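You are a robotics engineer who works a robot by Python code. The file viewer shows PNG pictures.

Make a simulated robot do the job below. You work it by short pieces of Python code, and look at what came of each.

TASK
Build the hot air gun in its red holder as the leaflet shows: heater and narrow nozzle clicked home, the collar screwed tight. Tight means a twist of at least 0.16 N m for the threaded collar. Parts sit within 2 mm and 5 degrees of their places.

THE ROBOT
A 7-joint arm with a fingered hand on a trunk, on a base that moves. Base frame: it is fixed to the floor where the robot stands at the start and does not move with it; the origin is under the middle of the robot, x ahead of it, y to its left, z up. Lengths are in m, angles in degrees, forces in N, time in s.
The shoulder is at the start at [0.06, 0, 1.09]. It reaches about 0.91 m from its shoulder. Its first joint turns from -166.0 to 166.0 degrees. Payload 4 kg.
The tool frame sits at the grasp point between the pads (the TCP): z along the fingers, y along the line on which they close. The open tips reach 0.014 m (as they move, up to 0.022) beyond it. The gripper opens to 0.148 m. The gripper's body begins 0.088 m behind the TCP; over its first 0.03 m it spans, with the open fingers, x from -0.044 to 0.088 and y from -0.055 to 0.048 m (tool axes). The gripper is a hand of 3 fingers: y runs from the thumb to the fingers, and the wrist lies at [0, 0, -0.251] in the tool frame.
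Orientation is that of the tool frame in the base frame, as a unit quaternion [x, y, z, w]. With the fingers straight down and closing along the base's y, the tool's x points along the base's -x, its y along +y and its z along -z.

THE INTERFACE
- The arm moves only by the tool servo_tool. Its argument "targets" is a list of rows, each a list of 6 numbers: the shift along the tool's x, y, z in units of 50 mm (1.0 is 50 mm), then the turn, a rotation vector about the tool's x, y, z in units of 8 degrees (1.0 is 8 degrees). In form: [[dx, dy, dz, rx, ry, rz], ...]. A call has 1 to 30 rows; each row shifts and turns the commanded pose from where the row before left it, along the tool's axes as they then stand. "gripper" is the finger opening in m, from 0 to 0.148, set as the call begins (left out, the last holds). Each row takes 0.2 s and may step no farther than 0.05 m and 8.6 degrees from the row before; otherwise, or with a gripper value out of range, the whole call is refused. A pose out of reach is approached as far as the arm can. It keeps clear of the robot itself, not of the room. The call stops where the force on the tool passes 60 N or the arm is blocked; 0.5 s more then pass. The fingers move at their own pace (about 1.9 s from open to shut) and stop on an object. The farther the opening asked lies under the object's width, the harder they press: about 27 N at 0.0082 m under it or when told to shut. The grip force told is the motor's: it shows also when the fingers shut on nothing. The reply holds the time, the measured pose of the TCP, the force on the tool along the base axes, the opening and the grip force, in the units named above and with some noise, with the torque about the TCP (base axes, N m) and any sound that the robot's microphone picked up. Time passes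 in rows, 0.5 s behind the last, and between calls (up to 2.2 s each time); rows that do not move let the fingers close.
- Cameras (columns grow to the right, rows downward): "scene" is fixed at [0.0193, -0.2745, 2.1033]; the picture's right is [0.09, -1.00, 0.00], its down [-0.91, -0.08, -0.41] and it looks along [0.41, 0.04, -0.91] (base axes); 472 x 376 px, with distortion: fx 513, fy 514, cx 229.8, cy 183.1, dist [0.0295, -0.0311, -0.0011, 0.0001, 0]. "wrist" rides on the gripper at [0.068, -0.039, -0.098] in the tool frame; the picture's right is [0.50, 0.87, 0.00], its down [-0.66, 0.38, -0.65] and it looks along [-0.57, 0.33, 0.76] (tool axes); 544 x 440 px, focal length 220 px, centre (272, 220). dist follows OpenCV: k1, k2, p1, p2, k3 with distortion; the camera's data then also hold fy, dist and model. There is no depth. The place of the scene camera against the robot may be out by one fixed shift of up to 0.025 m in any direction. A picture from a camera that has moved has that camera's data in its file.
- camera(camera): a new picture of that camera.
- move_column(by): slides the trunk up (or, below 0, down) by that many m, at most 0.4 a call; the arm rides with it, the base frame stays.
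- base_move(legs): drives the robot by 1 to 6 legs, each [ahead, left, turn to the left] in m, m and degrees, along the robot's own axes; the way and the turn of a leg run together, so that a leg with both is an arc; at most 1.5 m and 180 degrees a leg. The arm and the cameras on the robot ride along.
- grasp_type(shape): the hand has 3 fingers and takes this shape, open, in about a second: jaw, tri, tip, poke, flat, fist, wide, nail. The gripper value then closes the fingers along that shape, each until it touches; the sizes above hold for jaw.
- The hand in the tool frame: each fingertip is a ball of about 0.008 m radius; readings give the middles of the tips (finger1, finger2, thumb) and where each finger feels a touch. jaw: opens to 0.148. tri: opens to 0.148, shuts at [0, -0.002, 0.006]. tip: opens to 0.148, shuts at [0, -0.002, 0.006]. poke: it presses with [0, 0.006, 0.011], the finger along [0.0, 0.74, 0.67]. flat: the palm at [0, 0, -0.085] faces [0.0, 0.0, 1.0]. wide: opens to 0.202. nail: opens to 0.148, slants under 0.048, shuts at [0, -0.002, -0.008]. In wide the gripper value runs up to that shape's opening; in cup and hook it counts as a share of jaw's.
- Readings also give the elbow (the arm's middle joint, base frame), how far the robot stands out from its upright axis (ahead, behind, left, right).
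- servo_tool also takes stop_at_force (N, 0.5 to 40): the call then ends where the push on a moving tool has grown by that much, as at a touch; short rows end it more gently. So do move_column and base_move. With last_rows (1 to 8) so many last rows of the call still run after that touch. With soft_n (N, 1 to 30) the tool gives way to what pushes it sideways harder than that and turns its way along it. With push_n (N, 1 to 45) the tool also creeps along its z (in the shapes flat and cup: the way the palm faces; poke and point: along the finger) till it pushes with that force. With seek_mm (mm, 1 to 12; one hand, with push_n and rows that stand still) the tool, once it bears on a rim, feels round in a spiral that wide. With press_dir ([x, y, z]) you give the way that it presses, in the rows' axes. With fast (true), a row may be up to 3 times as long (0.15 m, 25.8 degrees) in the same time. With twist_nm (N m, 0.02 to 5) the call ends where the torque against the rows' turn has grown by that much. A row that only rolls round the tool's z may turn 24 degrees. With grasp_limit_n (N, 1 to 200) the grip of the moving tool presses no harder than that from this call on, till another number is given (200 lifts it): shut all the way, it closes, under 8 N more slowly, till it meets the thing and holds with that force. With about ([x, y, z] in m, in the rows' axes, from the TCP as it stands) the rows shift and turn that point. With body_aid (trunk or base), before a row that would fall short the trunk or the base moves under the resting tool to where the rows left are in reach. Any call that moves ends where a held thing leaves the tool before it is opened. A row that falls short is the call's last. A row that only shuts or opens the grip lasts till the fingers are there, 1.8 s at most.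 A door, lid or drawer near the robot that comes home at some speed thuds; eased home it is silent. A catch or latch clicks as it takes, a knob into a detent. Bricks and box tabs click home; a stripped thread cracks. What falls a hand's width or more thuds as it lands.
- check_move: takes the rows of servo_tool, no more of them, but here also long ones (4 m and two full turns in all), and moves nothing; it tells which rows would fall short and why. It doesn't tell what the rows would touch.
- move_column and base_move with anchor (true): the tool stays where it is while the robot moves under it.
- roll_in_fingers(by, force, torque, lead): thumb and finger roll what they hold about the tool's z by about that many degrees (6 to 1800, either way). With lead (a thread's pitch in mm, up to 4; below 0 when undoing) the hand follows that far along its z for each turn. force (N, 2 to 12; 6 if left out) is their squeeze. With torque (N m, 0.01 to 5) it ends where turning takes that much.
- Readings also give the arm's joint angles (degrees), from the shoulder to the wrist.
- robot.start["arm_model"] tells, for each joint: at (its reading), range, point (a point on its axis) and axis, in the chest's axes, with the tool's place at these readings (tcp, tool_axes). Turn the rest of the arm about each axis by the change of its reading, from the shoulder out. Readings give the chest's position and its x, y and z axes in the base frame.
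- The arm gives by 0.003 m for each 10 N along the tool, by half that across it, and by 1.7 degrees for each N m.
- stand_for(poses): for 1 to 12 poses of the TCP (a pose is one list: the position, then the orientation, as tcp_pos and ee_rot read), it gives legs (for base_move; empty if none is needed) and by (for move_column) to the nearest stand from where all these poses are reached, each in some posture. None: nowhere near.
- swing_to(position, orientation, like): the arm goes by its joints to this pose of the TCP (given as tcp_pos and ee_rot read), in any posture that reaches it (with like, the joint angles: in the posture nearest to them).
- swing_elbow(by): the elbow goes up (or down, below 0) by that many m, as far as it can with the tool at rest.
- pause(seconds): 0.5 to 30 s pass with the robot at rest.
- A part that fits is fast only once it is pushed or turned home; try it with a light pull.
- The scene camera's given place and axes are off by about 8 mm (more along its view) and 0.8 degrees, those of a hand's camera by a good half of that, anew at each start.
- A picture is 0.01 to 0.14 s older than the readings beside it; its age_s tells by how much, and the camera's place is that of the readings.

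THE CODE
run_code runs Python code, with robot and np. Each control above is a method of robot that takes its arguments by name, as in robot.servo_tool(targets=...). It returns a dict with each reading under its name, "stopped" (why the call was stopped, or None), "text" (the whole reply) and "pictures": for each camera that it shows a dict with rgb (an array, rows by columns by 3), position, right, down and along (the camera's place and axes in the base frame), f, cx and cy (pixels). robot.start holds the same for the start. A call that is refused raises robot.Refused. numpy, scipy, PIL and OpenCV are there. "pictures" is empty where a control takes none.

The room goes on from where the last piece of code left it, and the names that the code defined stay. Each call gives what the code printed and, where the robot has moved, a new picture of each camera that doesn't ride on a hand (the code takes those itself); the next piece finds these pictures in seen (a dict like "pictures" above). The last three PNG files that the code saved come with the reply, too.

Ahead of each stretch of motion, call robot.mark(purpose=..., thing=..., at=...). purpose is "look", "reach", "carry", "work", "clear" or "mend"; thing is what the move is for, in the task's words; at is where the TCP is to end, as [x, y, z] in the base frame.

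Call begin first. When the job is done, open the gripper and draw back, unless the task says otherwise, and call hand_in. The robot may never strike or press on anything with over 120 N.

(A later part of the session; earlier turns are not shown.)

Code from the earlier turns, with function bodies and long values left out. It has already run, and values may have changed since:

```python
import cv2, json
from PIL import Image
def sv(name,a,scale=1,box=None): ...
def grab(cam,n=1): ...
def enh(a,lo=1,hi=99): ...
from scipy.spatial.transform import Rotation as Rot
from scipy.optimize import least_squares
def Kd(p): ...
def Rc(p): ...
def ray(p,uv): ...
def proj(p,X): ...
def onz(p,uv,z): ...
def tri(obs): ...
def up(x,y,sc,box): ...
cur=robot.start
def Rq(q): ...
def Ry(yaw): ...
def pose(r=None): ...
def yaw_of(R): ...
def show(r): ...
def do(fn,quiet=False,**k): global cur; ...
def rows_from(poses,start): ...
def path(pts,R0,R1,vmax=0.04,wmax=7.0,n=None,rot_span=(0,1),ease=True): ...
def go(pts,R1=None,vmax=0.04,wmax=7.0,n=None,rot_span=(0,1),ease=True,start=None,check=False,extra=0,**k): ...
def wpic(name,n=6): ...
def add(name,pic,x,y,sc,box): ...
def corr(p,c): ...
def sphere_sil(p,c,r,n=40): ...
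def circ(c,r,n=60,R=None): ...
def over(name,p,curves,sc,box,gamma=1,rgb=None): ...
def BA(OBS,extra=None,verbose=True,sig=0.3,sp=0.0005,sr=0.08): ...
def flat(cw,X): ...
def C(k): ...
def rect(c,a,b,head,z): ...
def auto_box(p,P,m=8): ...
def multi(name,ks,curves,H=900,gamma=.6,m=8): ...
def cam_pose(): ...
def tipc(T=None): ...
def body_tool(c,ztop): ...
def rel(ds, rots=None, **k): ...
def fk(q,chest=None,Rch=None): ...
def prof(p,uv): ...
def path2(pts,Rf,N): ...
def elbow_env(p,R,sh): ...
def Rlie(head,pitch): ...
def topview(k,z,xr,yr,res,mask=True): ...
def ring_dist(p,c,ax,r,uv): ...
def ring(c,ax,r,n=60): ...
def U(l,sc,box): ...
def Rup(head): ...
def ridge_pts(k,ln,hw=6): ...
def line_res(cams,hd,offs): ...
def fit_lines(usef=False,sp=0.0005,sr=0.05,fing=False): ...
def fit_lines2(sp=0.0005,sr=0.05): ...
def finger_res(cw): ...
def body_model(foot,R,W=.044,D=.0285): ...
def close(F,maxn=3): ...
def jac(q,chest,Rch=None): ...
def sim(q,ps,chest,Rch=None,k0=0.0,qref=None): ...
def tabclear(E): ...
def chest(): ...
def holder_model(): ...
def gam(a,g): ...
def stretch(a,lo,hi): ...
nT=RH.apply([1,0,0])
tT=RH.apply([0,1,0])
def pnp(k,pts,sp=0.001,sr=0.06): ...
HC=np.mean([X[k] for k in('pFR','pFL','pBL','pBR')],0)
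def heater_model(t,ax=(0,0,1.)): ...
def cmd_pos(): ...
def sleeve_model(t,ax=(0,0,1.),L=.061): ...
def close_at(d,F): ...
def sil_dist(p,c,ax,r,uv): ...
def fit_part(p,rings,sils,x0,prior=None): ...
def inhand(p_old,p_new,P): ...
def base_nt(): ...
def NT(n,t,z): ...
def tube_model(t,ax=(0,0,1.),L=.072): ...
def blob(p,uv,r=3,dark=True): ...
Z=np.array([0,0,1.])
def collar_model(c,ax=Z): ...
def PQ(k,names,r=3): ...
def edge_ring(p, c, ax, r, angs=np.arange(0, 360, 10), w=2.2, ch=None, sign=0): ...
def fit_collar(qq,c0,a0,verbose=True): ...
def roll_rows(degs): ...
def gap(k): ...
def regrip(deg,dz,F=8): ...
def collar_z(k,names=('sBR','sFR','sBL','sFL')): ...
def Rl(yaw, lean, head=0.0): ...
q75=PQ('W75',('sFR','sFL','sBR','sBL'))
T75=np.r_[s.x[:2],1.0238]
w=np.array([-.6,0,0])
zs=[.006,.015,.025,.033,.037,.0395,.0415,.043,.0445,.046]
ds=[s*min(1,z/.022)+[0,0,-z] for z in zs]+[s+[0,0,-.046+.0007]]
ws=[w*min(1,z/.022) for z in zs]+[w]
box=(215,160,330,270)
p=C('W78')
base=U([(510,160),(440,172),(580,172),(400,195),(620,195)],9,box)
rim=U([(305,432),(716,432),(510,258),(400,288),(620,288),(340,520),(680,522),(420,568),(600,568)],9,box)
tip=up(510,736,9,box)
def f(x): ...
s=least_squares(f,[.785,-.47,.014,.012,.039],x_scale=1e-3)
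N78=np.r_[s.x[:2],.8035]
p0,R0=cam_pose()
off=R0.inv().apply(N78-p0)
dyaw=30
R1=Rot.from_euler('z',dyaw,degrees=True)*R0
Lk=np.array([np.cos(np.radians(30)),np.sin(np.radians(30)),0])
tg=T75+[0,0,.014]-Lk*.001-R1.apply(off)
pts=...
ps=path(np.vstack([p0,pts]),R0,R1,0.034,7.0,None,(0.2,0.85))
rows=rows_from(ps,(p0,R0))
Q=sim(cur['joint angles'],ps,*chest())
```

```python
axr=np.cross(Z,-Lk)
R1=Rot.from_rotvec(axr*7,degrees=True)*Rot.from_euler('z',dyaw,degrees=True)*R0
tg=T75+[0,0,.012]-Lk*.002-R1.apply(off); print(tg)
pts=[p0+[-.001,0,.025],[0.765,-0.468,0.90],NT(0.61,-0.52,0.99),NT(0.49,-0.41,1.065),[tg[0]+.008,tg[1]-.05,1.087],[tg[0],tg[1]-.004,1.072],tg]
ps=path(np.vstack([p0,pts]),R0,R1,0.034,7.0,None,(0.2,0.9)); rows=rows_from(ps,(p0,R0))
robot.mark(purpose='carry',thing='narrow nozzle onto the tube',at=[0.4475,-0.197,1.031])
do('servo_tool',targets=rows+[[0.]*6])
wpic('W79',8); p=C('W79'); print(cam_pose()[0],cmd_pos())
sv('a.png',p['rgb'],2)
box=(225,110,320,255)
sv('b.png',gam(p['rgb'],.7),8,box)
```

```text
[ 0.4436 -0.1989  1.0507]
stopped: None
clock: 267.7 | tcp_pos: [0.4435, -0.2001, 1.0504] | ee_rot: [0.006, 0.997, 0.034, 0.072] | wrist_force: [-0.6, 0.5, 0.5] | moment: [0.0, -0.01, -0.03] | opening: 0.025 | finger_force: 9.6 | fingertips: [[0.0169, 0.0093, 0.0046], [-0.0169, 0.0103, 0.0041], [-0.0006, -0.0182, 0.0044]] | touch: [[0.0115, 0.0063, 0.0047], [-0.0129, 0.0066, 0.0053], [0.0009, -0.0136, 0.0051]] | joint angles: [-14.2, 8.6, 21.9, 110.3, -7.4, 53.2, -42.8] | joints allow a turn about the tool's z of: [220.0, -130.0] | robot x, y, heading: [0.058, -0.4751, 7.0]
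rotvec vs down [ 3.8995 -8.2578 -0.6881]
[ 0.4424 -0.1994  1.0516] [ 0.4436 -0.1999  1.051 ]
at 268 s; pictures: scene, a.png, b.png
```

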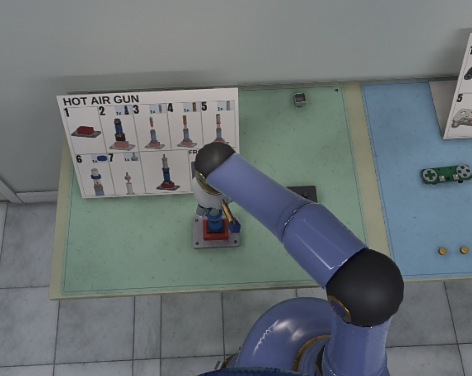

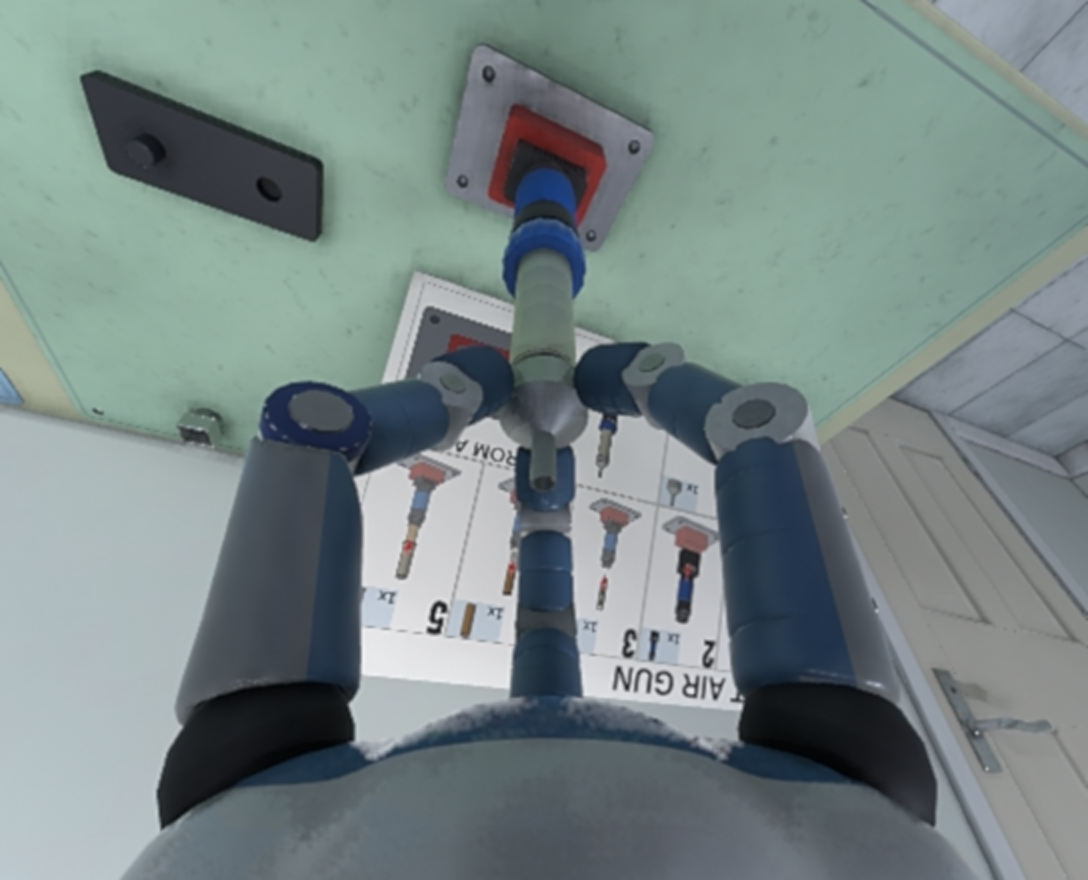

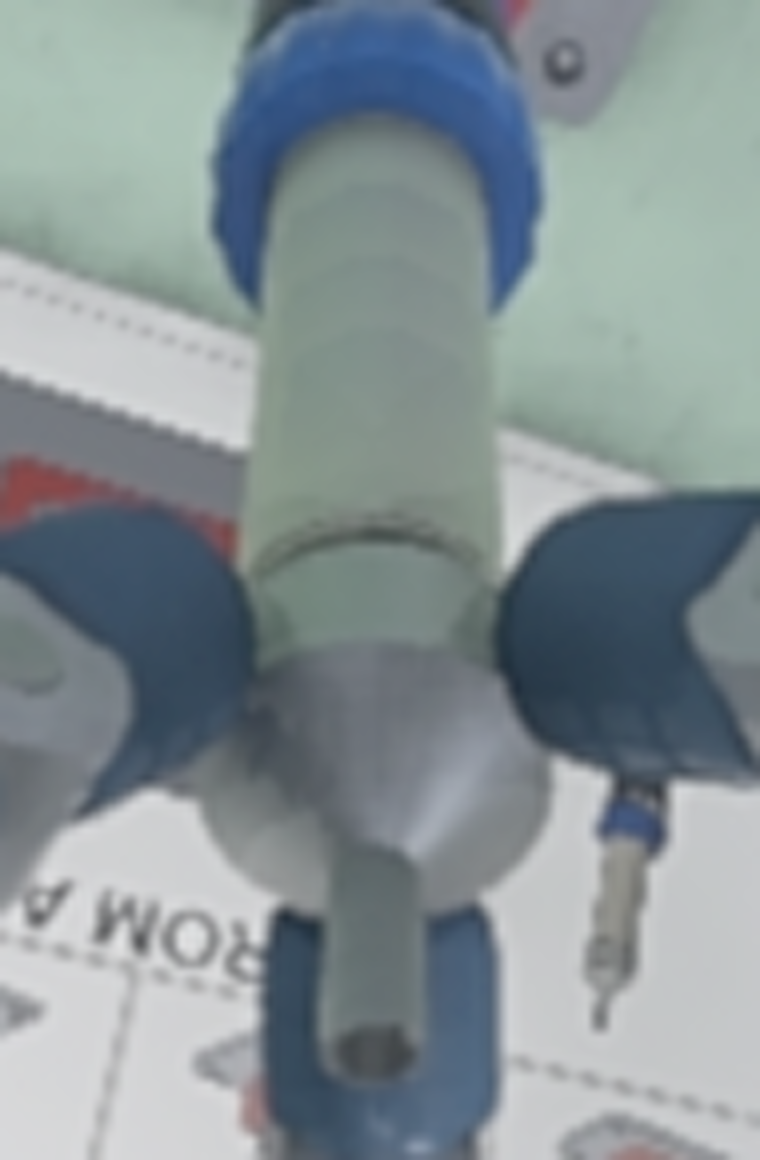

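```python
q79=PQ('W79',('sFR','sFL','sBR','sBL'))
def noz_model(c,ax): return [ring(c,ax,.014),ring(c+ax*.0118,ax,.014),ring(c+ax*.0392,ax,.0033)]
nc=inhand(C('W78'),q79,N78); na=Rc(q79)@Rc(C('W78')).T@Z; print(nc,np.degrees(na[:2]))
sil=U([(258,330),(244,500),(495,340),(500,500)],8,box); near=U([(375,513),(310,530),(440,528)],8,box)
co=U([(212,195),(541,195)],8,box)
def f(x):
    t=np.array([x[0],x[1],1.0238]); b=np.array([x[2],x[3],.952]); ax=(t-b)/np.linalg.norm(t-b)
    return np.r_[ring_dist(q79,t-ax*.0006,ax,.012,near),sil_dist(q79,t-ax*.02,ax,x[4],sil),ring_dist(q79,b,ax,x[5],co),((t-b)[:2]@Lk[:2])/.001*.3]
s=least_squares(f,[*T75[:2],.4489,-.1967,.012,.019],x_scale=1e-3); print(s.x,np.round(s.fun,1)); T79=np.r_[s.x[:2],1.0238]
lat=np.cross(Z,Lk)
print('tube - nozzle: look',(T79-nc)@Lk*1e3,'left',(T79-nc)@lat*1e3,'z',(T79-nc)[2]*1e3,' by W75:',(T75-nc)@Lk*1e3,(T75-nc)@lat*1e3)
b2=(245,160,300,255)
a=over(None,q79,noz_model(nc,na)+[ring(T79-[0,0,.0006],Z,.012)],12,b2,.7)
Image.fromarray(np.hstack([a,cv2.resize(gam(q79['rgb'][b2[1]:b2[3],b2[0]:b2[2]],.7),None,fx=12,fy=12,interpolation=cv2.INTER_CUBIC)])).save('a.png')
```

```text
pnp shift mm [-0.68   -0.4206 -0.3817] res [ 0.13 -0.28 -0.18  0.06  0.13  0.17 -0.1   0.03]
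[ 0.4448 -0.1983  1.0363] [-5.9987 -3.5069]
[ 0.4485 -0.1967  0.4484 -0.1971  0.0122  0.0188] [ 0.3 -0.4  0.1  0.1  0.   0.3 -0.4  0.  -0.   0.1]
tube - nozzle: look 3.9496927332647997 left -0.43362853545682545 z -12.54290083049403  by W75: 4.150496275521603 -0.17697099164250868
at 268 s; pictures: a.png
```

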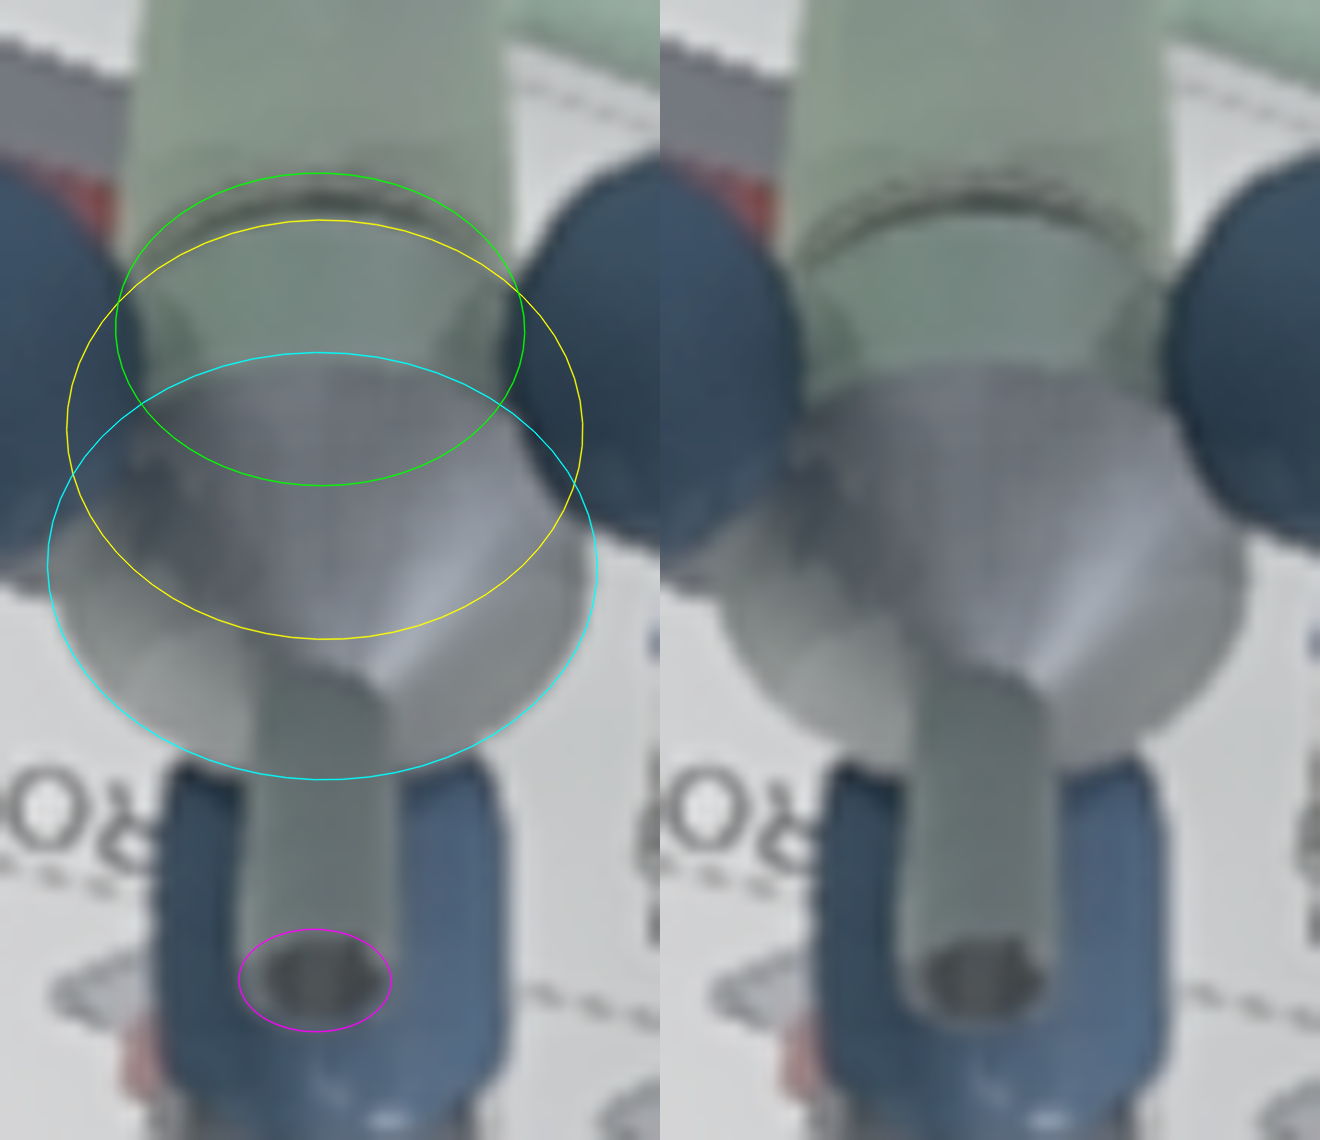

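```python
seq=[(1,-3),(1.9,-7),(2,-10),(2,-11.3),(2,-12.3),(2,-13.3),(2,-14.3),(2,-15.3),(2,-15.0),(3.7,-15.0),(5.3,-15.0)]
rel([(Lk*l+Z*z-lat*.3*min(1,l/2))/1000 for l,z in seq],stop_at_force=2,last_rows=3)
wpic('W80',8); p=C('W80'); print(cmd_pos())
q80=PQ('W80',('sFR','sFL','sBR','sBL'))
nc=inhand(C('W78'),q80,N78); na=Rc(q80)@Rc(C('W78')).T@Z; print(nc,np.degrees(na[:2]),(T79-nc)@Lk*1e3,(T79-nc)@lat*1e3)
b2=(240,115,305,255)
a=over(None,q80,noz_model(nc,na)+[ring(T79-[0,0,.0006],Z,.012),ring(np.array([.4484,-.1971,.952]),Z,.0188)],9,b2,.7)
Image.fromarray(np.hstack([a,cv2.resize(gam(q80['rgb'][b2[1]:b2[3],b2[0]:b2[2]],.7),None,fx=9,fy=9,interpolation=cv2.INTER_CUBIC)])).save('a.png')
```

```text
stopped: None
clock: 270.2 | tcp_pos: [0.4476, -0.1975, 1.0359] | ee_rot: [0.006, 0.997, 0.035, 0.072] | wrist_force: [0.4, 0.1, 0.2] | moment: [0.01, 0.03, 0.01] | opening: 0.025 | finger_force: 8.9 | fingertips: [[0.0169, 0.0093, 0.0046], [-0.0169, 0.0103, 0.0041], [-0.0006, -0.0182, 0.0044]] | touch: [[0.0106, 0.0077, 0.0048], [-0.0126, 0.0067, 0.0048], [0.0009, -0.0137, 0.0052]] | joint angles: [-14.3, 10.4, 21.6, 110.6, -8.3, 51.2, -42.3] | joints allow a turn about the tool's z of: [220.0, -180.0] | robot x, y, heading: [0.058, -0.4751, 7.0]
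rotvec vs down [ 4.0141 -8.2576 -0.6881]
cam tcp [ 0.4475 -0.1975  1.0381] [ 4.0508 -8.2063 -0.6387] moved mm [  5.0915   1.8485 -13.5333]
[ 0.4486 -0.1976  1.0358]
pnp shift mm [-0.4645 -0.659  -0.5974] res [ 0.29 -0.2  -0.15 -0.2   0.07  0.27 -0.3   0.11]
[ 0.4502 -0.1967  1.0226] [-6.0658 -3.6007] -1.482868222142304 0.8267894101794658
at 270 s; pictures: scene, a.png
```

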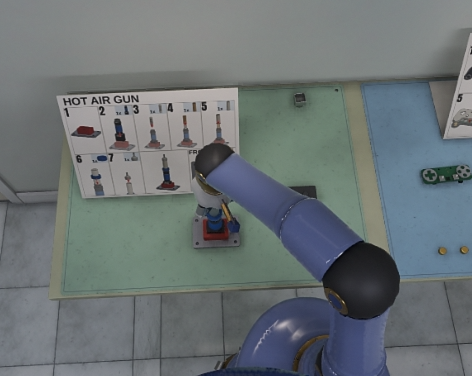

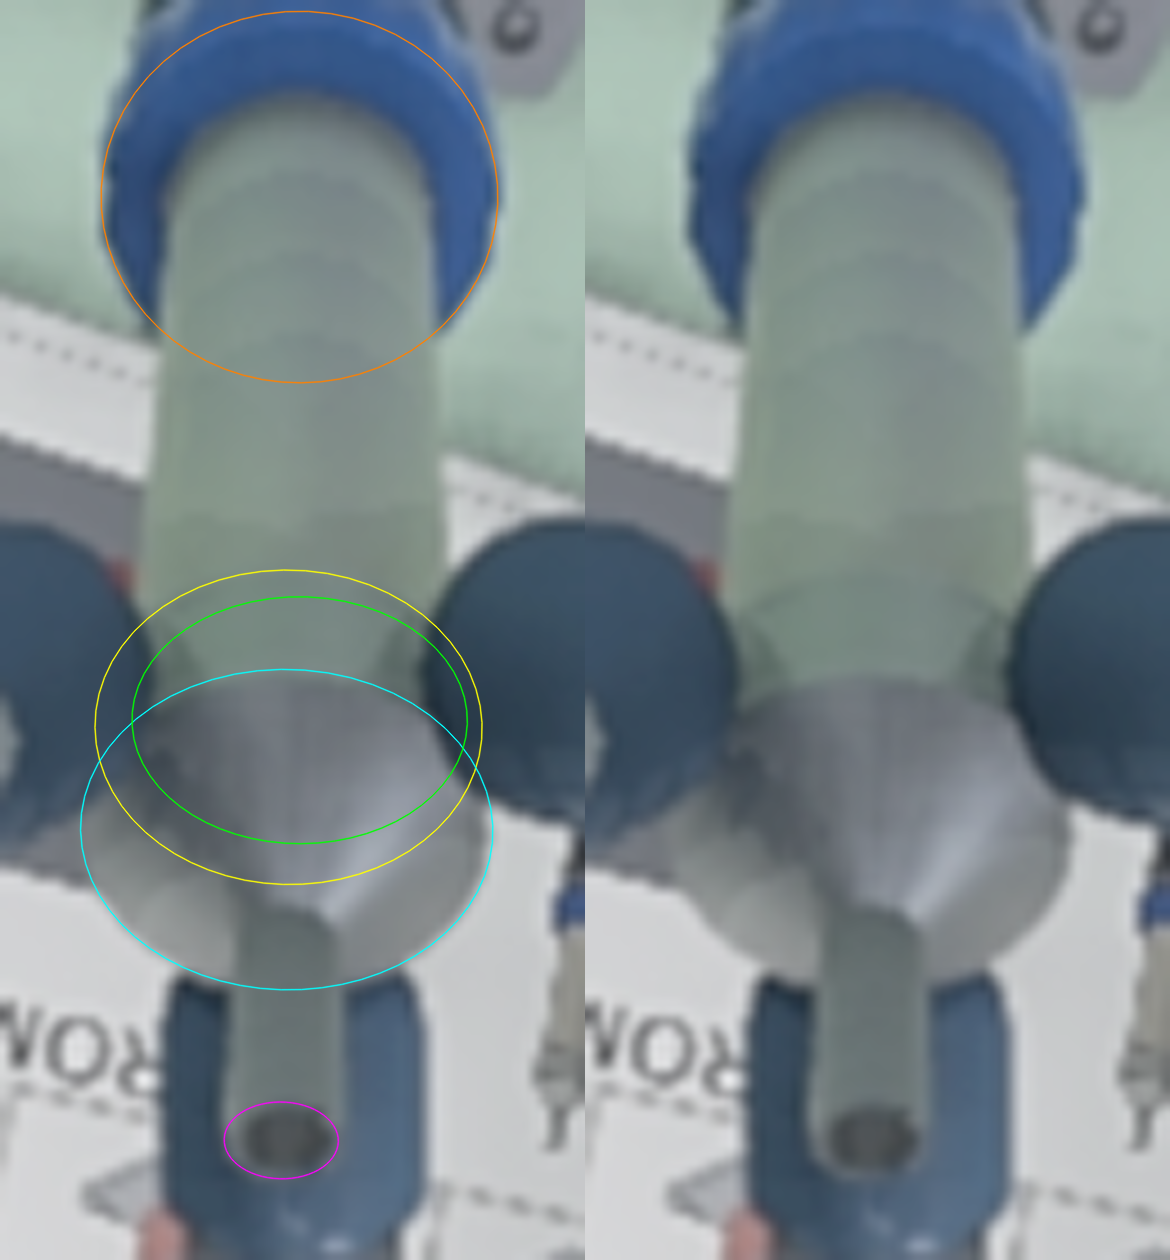

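```python
p0,R0=cam_pose(); o0=R0.apply(off)
seq=[(1.5,0,-.7),(3.5,0,-1.7),(5.5,0,-3),(7,-.3,-4.5),(7,-.8,-6),(7,-1.1,-7.5),(7,-1.2,-9),(7,-1.2,-10.2),(7,-1.2,-11.4),(7,-1.2,-12.6)]
ws=[-axr*a for a,l,z in seq]
ds=[(Lk*l+Z*z+lat*.5*(-l/1.2))/1000+o0-Rot.from_rotvec(w,degrees=True).apply(o0) for (a,l,z),w in zip(seq,ws)]
rel(ds,ws,stop_at_force=3)
wpic('W81',8); p=C('W81'); print(cmd_pos())
q81=PQ('W81',('sFR','sFL','sBR'))
nc=inhand(C('W78'),q81,N78); na=Rc(q81)@Rc(C('W78')).T@Z; print(nc,np.degrees(na[:2]),(T79-nc)@Lk*1e3,(T79-nc)@lat*1e3)
a=over(None,q81,noz_model(nc,na)+[ring(T79-[0,0,.0006],Z,.012),ring(np.array([.4484,-.1971,.952]),Z,.0188)],9,b2,.7)
Image.fromarray(np.hstack([a,cv2.resize(gam(q81['rgb'][b2[1]:b2[3],b2[0]:b2[2]],.7),None,fx=9,fy=9,interpolation=cv2.INTER_CUBIC)])).save('a.png')
```

```text
stopped: stopped in row 6: the force on the tool changed by as much as was asked; the commanded pose now lies on the row's line, as far along as the tool got
clock: 272.0 | tcp_pos: [0.4499, -0.1958, 1.0333] | ee_rot: [0.006, 1.0, 0.004, 0.02] | wrist_force: [0.6, 0.8, 1.2] | moment: [0.02, 0.03, -0.01] | opening: 0.0251 | finger_force: 9.0 | fingertips: [[0.0169, 0.0093, 0.0046], [-0.0169, 0.0103, 0.0041], [-0.0006, -0.0182, 0.0044]] | touch: [[0.0107, 0.0072, 0.0055], [-0.0124, 0.0077, 0.0053], [0.0015, -0.0142, 0.0048]] | joint angles: [-14.8, 15.5, 21.6, 104.1, -8.0, 59.5, -42.9] | joints allow a turn about the tool's z of: [230.0, -170.0] | robot x, y, heading: [0.058, -0.4751, 7.0] | stopped in row 6: the force on the tool changed by as much as was asked; the commanded pose now lies on the row's line, as far along as the tool got
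rotvec vs down [ 0.4583 -2.2915 -0.6874]
cam tcp [ 0.4481 -0.1963  1.0336] [ 0.5481 -2.3347 -0.6899] moved mm [ 0.6531  1.1967 -4.554 ]
[ 0.4497 -0.1967  1.0326]
pnp shift mm [ 0.2143 -0.3535 -0.0039] res [ 0.02 -0.05 -0.04  0.1  -0.02 -0.04]
[ 0.45   -0.1961  1.0184] [-0.1994 -0.1518] -1.614090596782188 0.20232557724949946
at 272 s; pictures: scene, a.png
```

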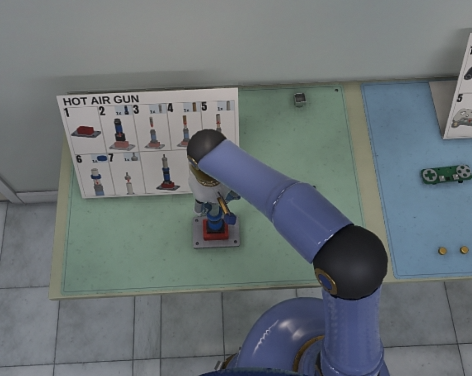

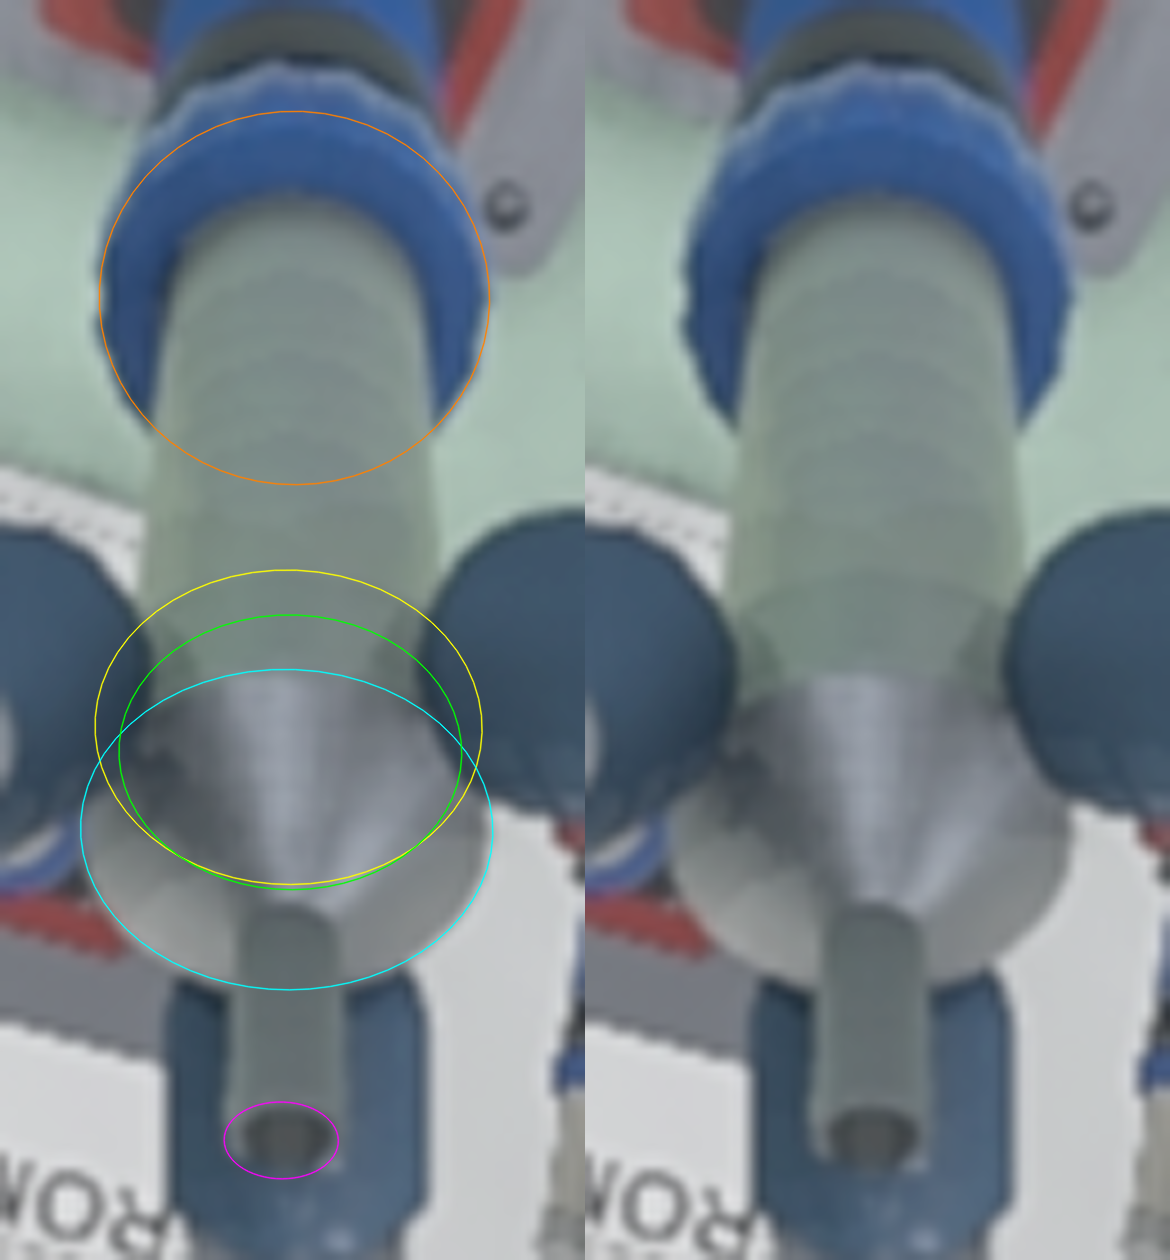

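```python
robot.mark(purpose='work',thing='click the narrow nozzle home',at=[0.449,-0.197,1.027])
zs=np.arange(1,10.1,1)
rel([(-Lk*.8*min(1,z/3)-Z*z)/1000 for z in zs],stop_at_force=12,grasp_limit_n=10)
print([l for l in cur['text'].split('\n') if 'sound' in l or 'heard' in l or 'snap' in l or 'click' in l], [k for k in cur])
wpic('W82',8); p=C('W82'); print(cmd_pos())
q82=PQ('W82',('sFR','sFL','sBR'))
nc=inhand(C('W78'),q82,N78); na=Rc(q82)@Rc(C('W78')).T@Z; print(nc,np.degrees(na[:2]),(T79-nc)@Lk*1e3,(T79-nc)@lat*1e3)
a=over(None,q82,noz_model(nc,na)+[ring(T79-[0,0,.0006],Z,.012),ring(np.array([.4484,-.1971,.952]),Z,.0188)],9,b2,.7)
Image.fromarray(np.hstack([a,cv2.resize(gam(q82['rgb'][b2[1]:b2[3],b2[0]:b2[2]],.7),None,fx=9,fy=9,interpolation=cv2.INTER_CUBIC)])).save('a.png')
```

```text
stopped: stopped in row 10: the force on the tool changed by as much as was asked; the commanded pose now lies on the row's line, as far along as the tool got
clock: 275.0 | tcp_pos: [0.4498, -0.1958, 1.0285] | ee_rot: [0.006, 1.0, 0.005, 0.02] | wrist_force: [0.0, -0.4, 3.3] | moment: [0.0, 0.02, -0.01] | opening: 0.0251 | finger_force: 10.1 | fingertips: [[0.0169, 0.0093, 0.0046], [-0.0169, 0.0103, 0.0041], [-0.0006, -0.0182, 0.0044]] | touch: [[0.0102, 0.0067, 0.0051], [-0.0122, 0.0067, 0.005], [0.0006, -0.0132, 0.0049]] | joint angles: [-14.9, 15.8, 21.6, 104.5, -8.2, 58.8, -42.6] | joints allow a turn about the tool's z of: [230.0, -170.0] | robot x, y, heading: [0.058, -0.4751, 7.0] | stopped in row 10: the force on the tool changed by as much as was asked; the commanded pose now lies on the row's line, as far along as the tool got
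rotvec vs down [ 0.5729 -2.2915 -0.6874]
cam tcp [ 0.4488 -0.1962  1.029 ] [ 0.571  -2.4732 -0.6834] moved mm [ 0.6271  0.1445 -4.6081]
[] ['stopped', 'text', 'clock', 'tcp_pos', 'ee_rot', 'wrist_force', 'moment', 'opening', 'finger_force', 'shape', 'fingertips', 'touch', 'joint angles', 'elbow', "joints allow a turn about the tool's z of", 'trunk travel left (down, up)', 'robot x, y, heading', 'stands out', 'chest position', 'chest axes', 'stopped in row 10', 'pictures']
[ 0.4491 -0.1969  1.0267]
pnp shift mm [-0.9208  0.0076  0.0755] res [ 0.01 -0.08  0.03 -0.02 -0.01  0.06]
[ 0.4494 -0.1956  1.0138] [-0.317  -0.1797] -1.4318096736791577 -0.5287771269055553
at 275 s; pictures: scene, a.png
```

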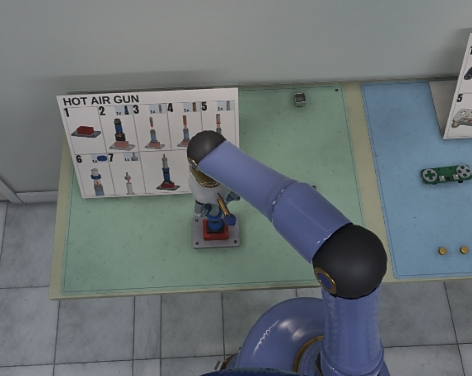

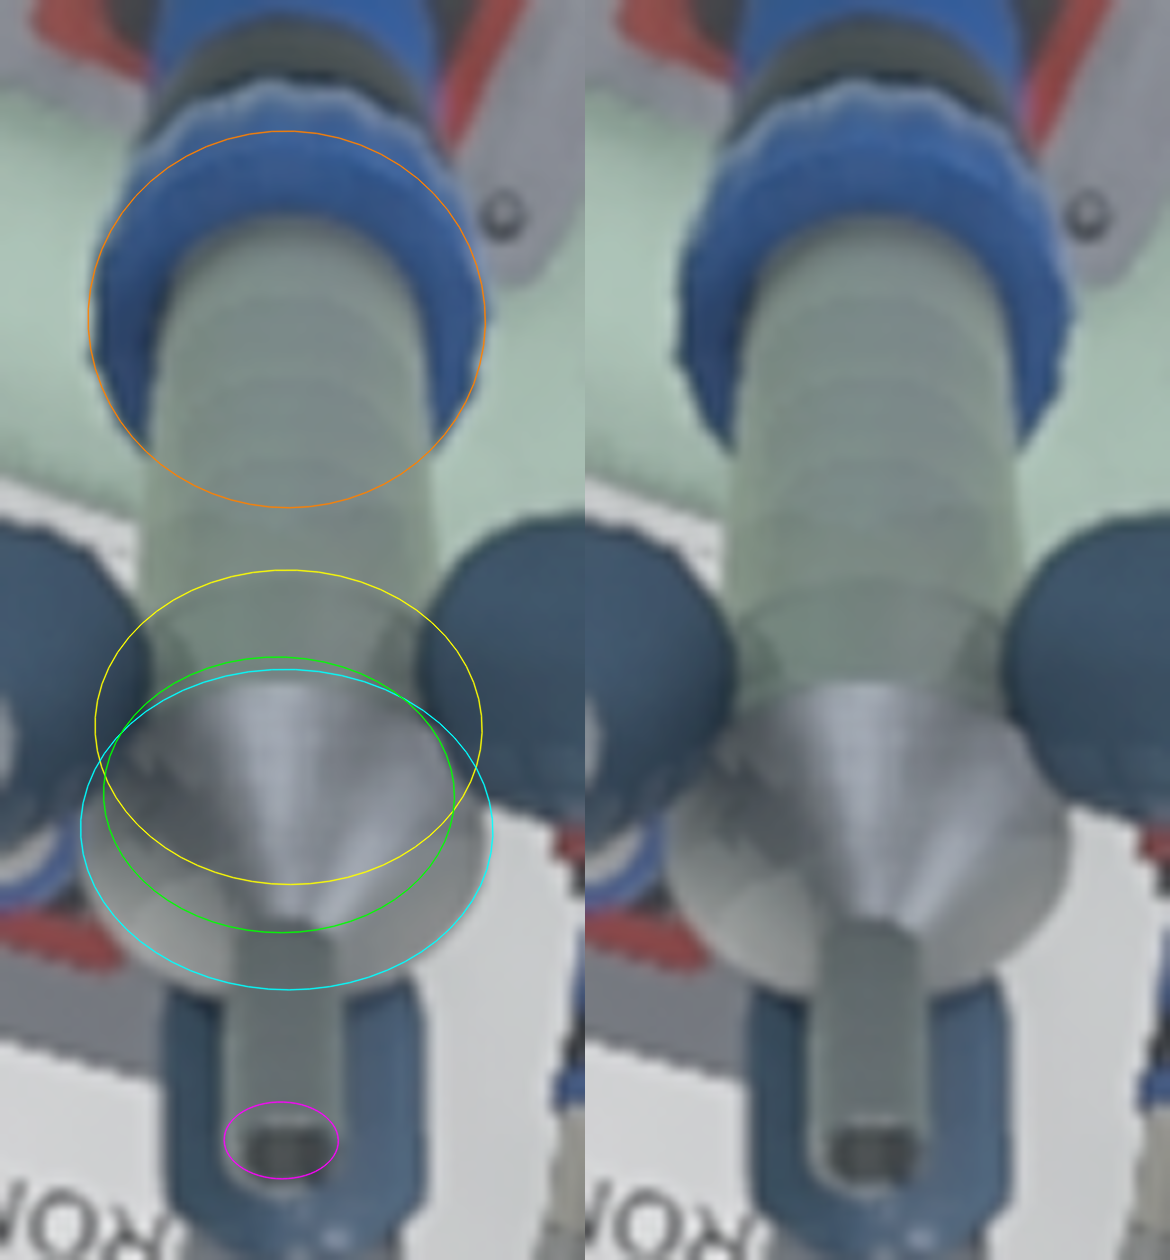

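```python
zs=np.arange(1,8.1,1)
rel([(-Lk*.4*min(1,z/3)-Z*z)/1000 for z in zs],stop_at_force=15,grasp_limit_n=13)
wpic('W83',8); p=C('W83'); print(cmd_pos())
q83=PQ('W83',('sFR','sFL','sBR'))
def noz_fit(qq,tipuv):
    from scipy.ndimage import map_coordinates
    return blob(qq,tipuv,r=6)
nc=inhand(C('W78'),q83,N78); na=Rc(q83)@Rc(C('W78')).T@Z; print(nc,np.degrees(na[:2]),(T79-nc)@Lk*1e3,(T79-nc)@lat*1e3)
a=over(None,q83,noz_model(nc,na)+[ring(T79-[0,0,.0006],Z,.012),ring(np.array([.4484,-.1971,.952]),Z,.0188)],9,b2,.7)
Image.fromarray(np.hstack([a,cv2.resize(gam(q83['rgb'][b2[1]:b2[3],b2[0]:b2[2]],.7),None,fx=9,fy=9,interpolation=cv2.INTER_CUBIC)])).save('a.png')
```

```text
stopped: None
clock: 276.8 | tcp_pos: [0.4487, -0.1955, 1.0246] | ee_rot: [0.005, 1.0, 0.005, 0.022] | wrist_force: [0.1, -0.3, 9.7] | moment: [0.0, -0.06, 0.0] | opening: 0.0252 | finger_force: 13.6 | fingertips: [[0.0169, 0.0093, 0.0046], [-0.016, 0.0101, 0.0052], [-0.0006, -0.0175, 0.0048]] | touch: [[0.0116, 0.0069, 0.0047], [-0.0121, 0.0071, 0.0052], [0.0004, -0.0129, 0.0049]] | joint angles: [-14.9, 16.0, 21.6, 105.3, -8.4, 57.8, -42.4] | joints allow a turn about the tool's z of: [230.0, -170.0] | robot x, y, heading: [0.058, -0.4751, 7.0] | heard: snap
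rotvec vs down [ 0.5729 -2.5206 -0.5729]
cam tcp [ 0.4473 -0.1961  1.0245] [ 0.5397 -2.5286 -0.5988] moved mm [-1.465   0.0511 -4.4519]
[ 0.4487 -0.1969  1.0193]
pnp shift mm [-0.2345 -0.2057 -0.2132] res [ 0.19 -0.03 -0.1  -0.11 -0.12  0.12]
[ 0.4487 -0.1958  1.0091] [-0.3874 -0.1396] -0.7039989572198553 -0.7355368736288541
at 277 s; pictures: scene, a.png
```

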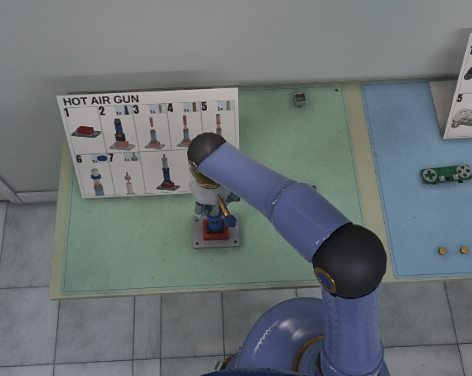

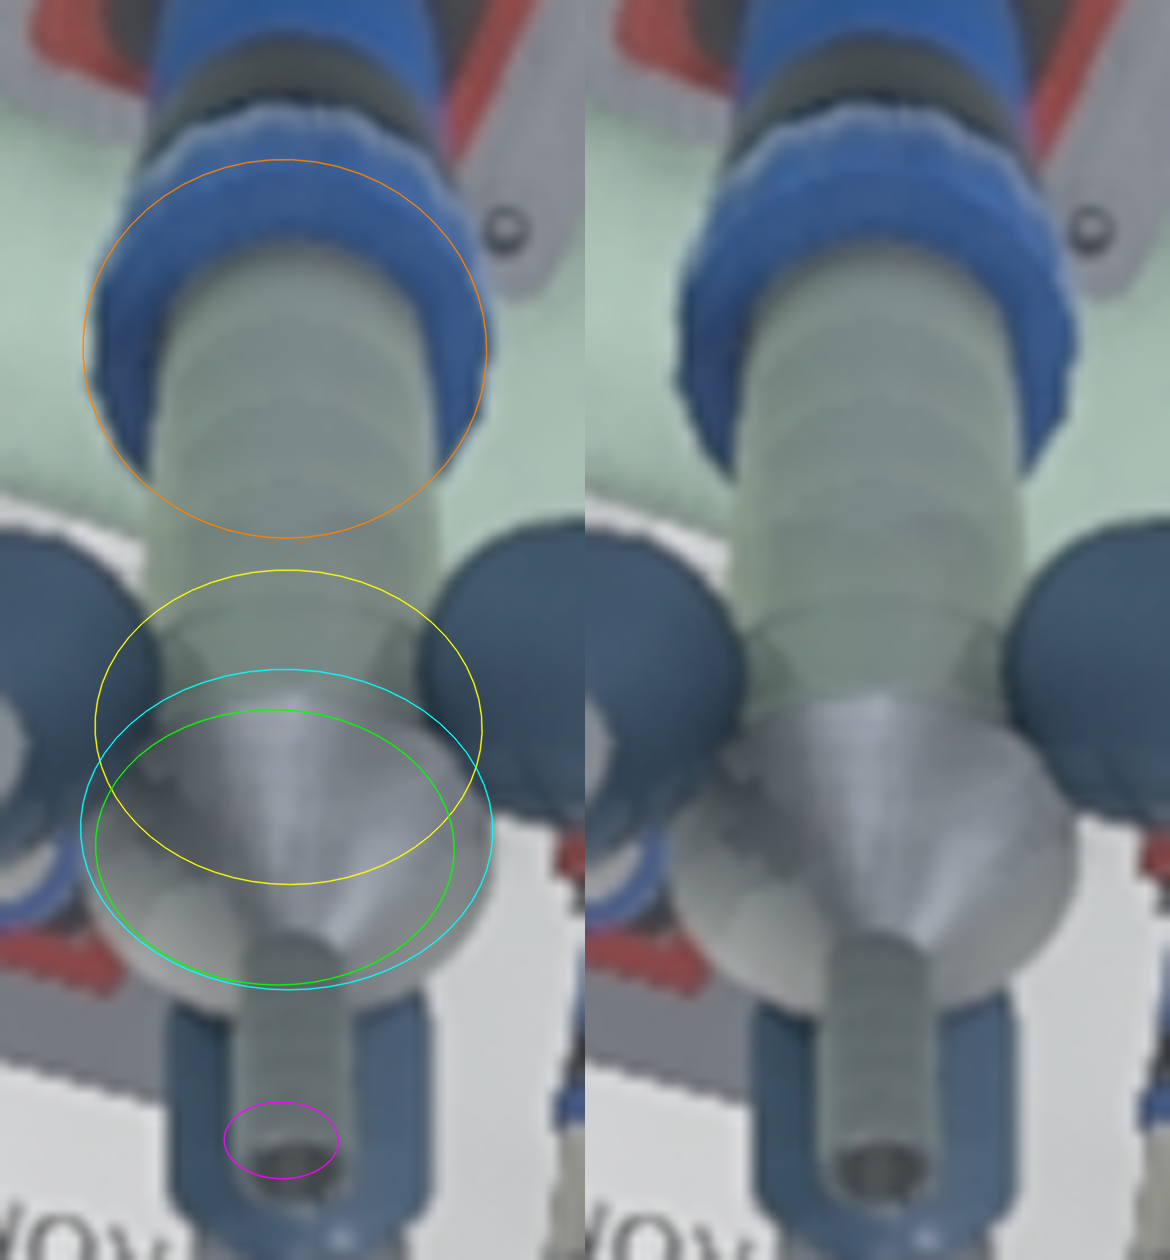

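```python
robot.mark(purpose='work',thing='light pull on the narrow nozzle',at=[0.4485,-0.1967,1.029])
zs=[3,6,8,9.5,9.5,9.5,9.5,9.5]
rel([Z*z/1000 for z in zs],grasp_limit_n=10)
wpic('W84',8); p=C('W84'); print(cmd_pos())
q84=PQ('W84',('sFR','sFL','sBR'))
print(q83['position'],q84['position'])
b3=(235,75,310,255)
Image.fromarray(np.hstack([cv2.resize(gam(qq['rgb'][b3[1]:b3[3],b3[0]:b3[2]],.7),None,fx=7,fy=7,interpolation=cv2.INTER_CUBIC) for qq in (q83,q84)])).save('a.png')
```

```text
stopped: None
clock: 278.5 | tcp_pos: [0.4489, -0.1965, 1.0296] | ee_rot: [0.005, 1.0, 0.005, 0.021] | wrist_force: [0.1, 0.1, -2.1] | mean force: [0.08, -0.03, -2.61] | moment: [-0.01, -0.02, 0.01] | opening: 0.0245 | finger_force: 9.7 | fingertips: [[0.0169, 0.0093, 0.0046], [-0.0168, 0.0104, 0.0049], [-0.0003, -0.019, 0.0047]] | touch: [[0.0104, 0.0068, 0.0042], [-0.012, 0.0069, 0.0056], [0.0011, -0.0142, 0.0059]] | joint angles: [-14.9, 15.7, 21.6, 104.7, -8.2, 58.7, -42.6] | joints allow a turn about the tool's z of: [230.0, -170.0] | robot x, y, heading: [0.058, -0.4751, 7.0]
rotvec vs down [ 0.5729 -2.406  -0.5729]
cam tcp [ 0.4465 -0.1967  1.0293] [ 0.5155 -2.3727 -0.6452] moved mm [-0.8289 -0.5962  4.7852]
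[ 0.4489 -0.197   1.0287]
pnp shift mm [ 0.6457  0.2238 -0.11  ] res [ 0.04 -0.09 -0.15 -0.04  0.09  0.17]
[ 0.3728 -0.2365  1.1246] [ 0.3731 -0.2366  1.1297]
at 279 s; pictures: scene, a.png
```

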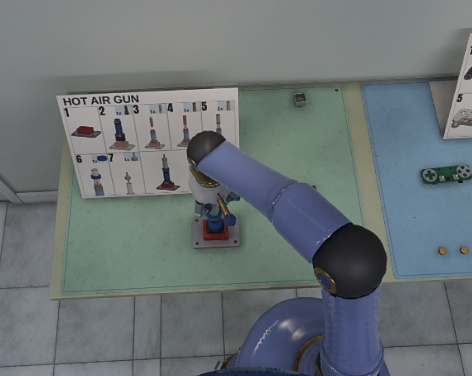

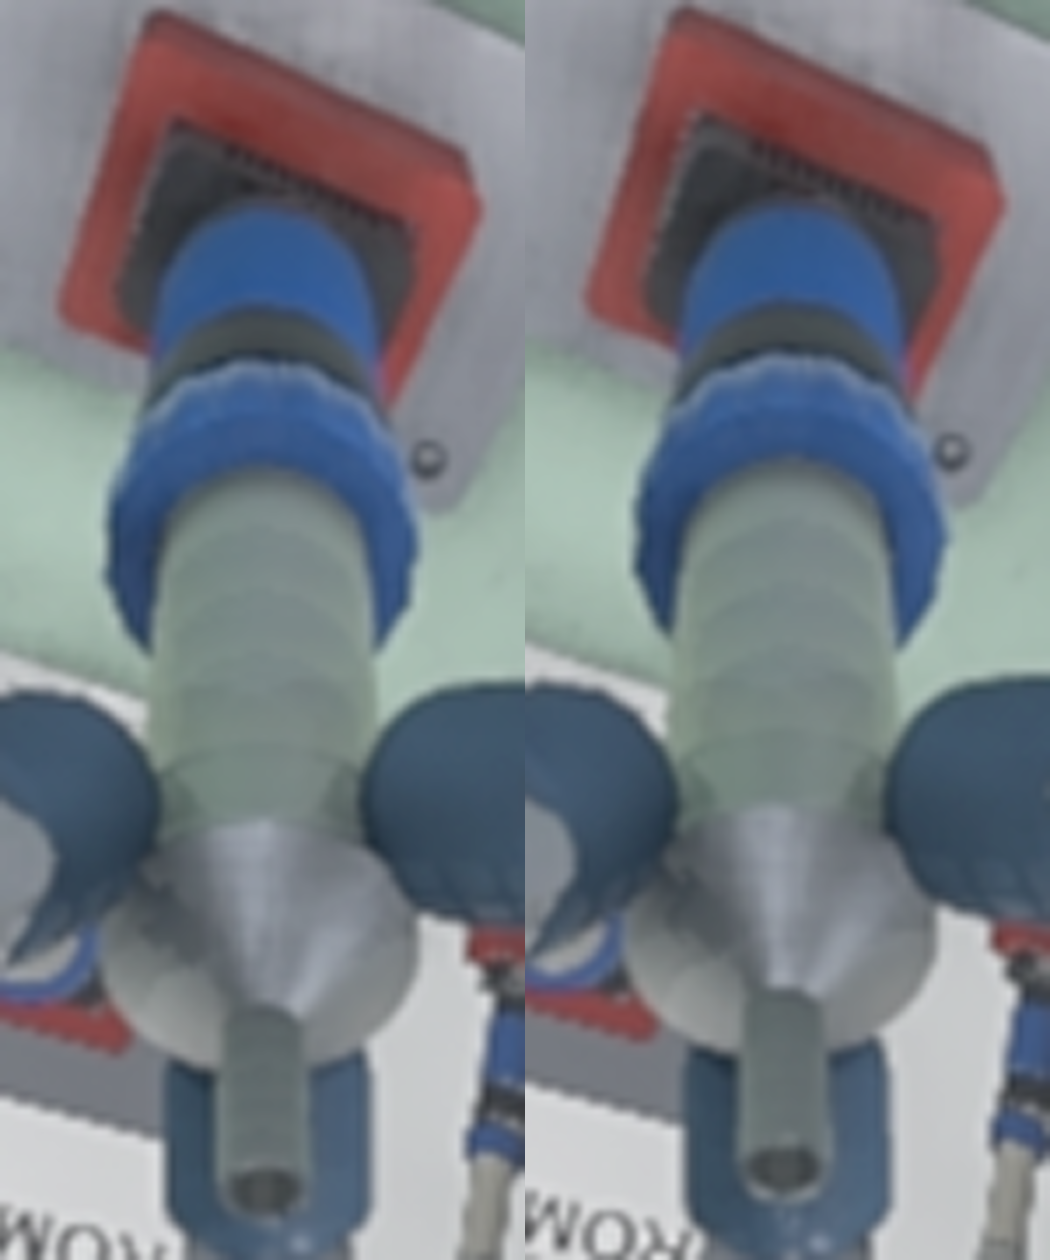

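```python
def rectify(qq,z,half=.045,n=540):
    g=np.linspace(-half,half,n); N3=np.r_[nT[:2],0]; T3=np.r_[tT[:2],0]
    P=np.r_[HC[:2],z]-g[:,None,None]*N3-g[None,:,None]*T3
    uv=proj(qq,P.reshape(-1,3)).reshape(n,n,2).astype(np.float32)
    a=cv2.remap(gam(qq['rgb'],.6),uv[...,0],uv[...,1],cv2.INTER_CUBIC); return np.ascontiguousarray(a)
q73=PQ('W74',('sFR','sFL','sBR','sBL'),4); q71=PQ('W71',('sFR','sFL','sBR','sBL'),4)
A=[rectify(qq,.8385) for qq in (q71,q73,q75,q79,q83,q84)]
for a in A:
    for k in range(30,540,60): cv2.line(a,(k,0),(k,8),(255,255,0)); cv2.line(a,(0,k),(8,k),(255,255,0))
Image.fromarray(np.vstack([np.hstack(A[:3]),np.hstack(A[3:])])).save('a.png')
```

```text
pnp shift mm [-1.436  -0.1485 -1.0746] res [ 0.1   0.04 -0.03 -0.01 -0.15 -0.26  0.04  0.08]
pnp shift mm [-0.6685 -0.507   0.0979] res [ 0.09 -0.05 -0.05 -0.08 -0.02  0.27  0.   -0.11]
at 279 s; pictures: a.png
```

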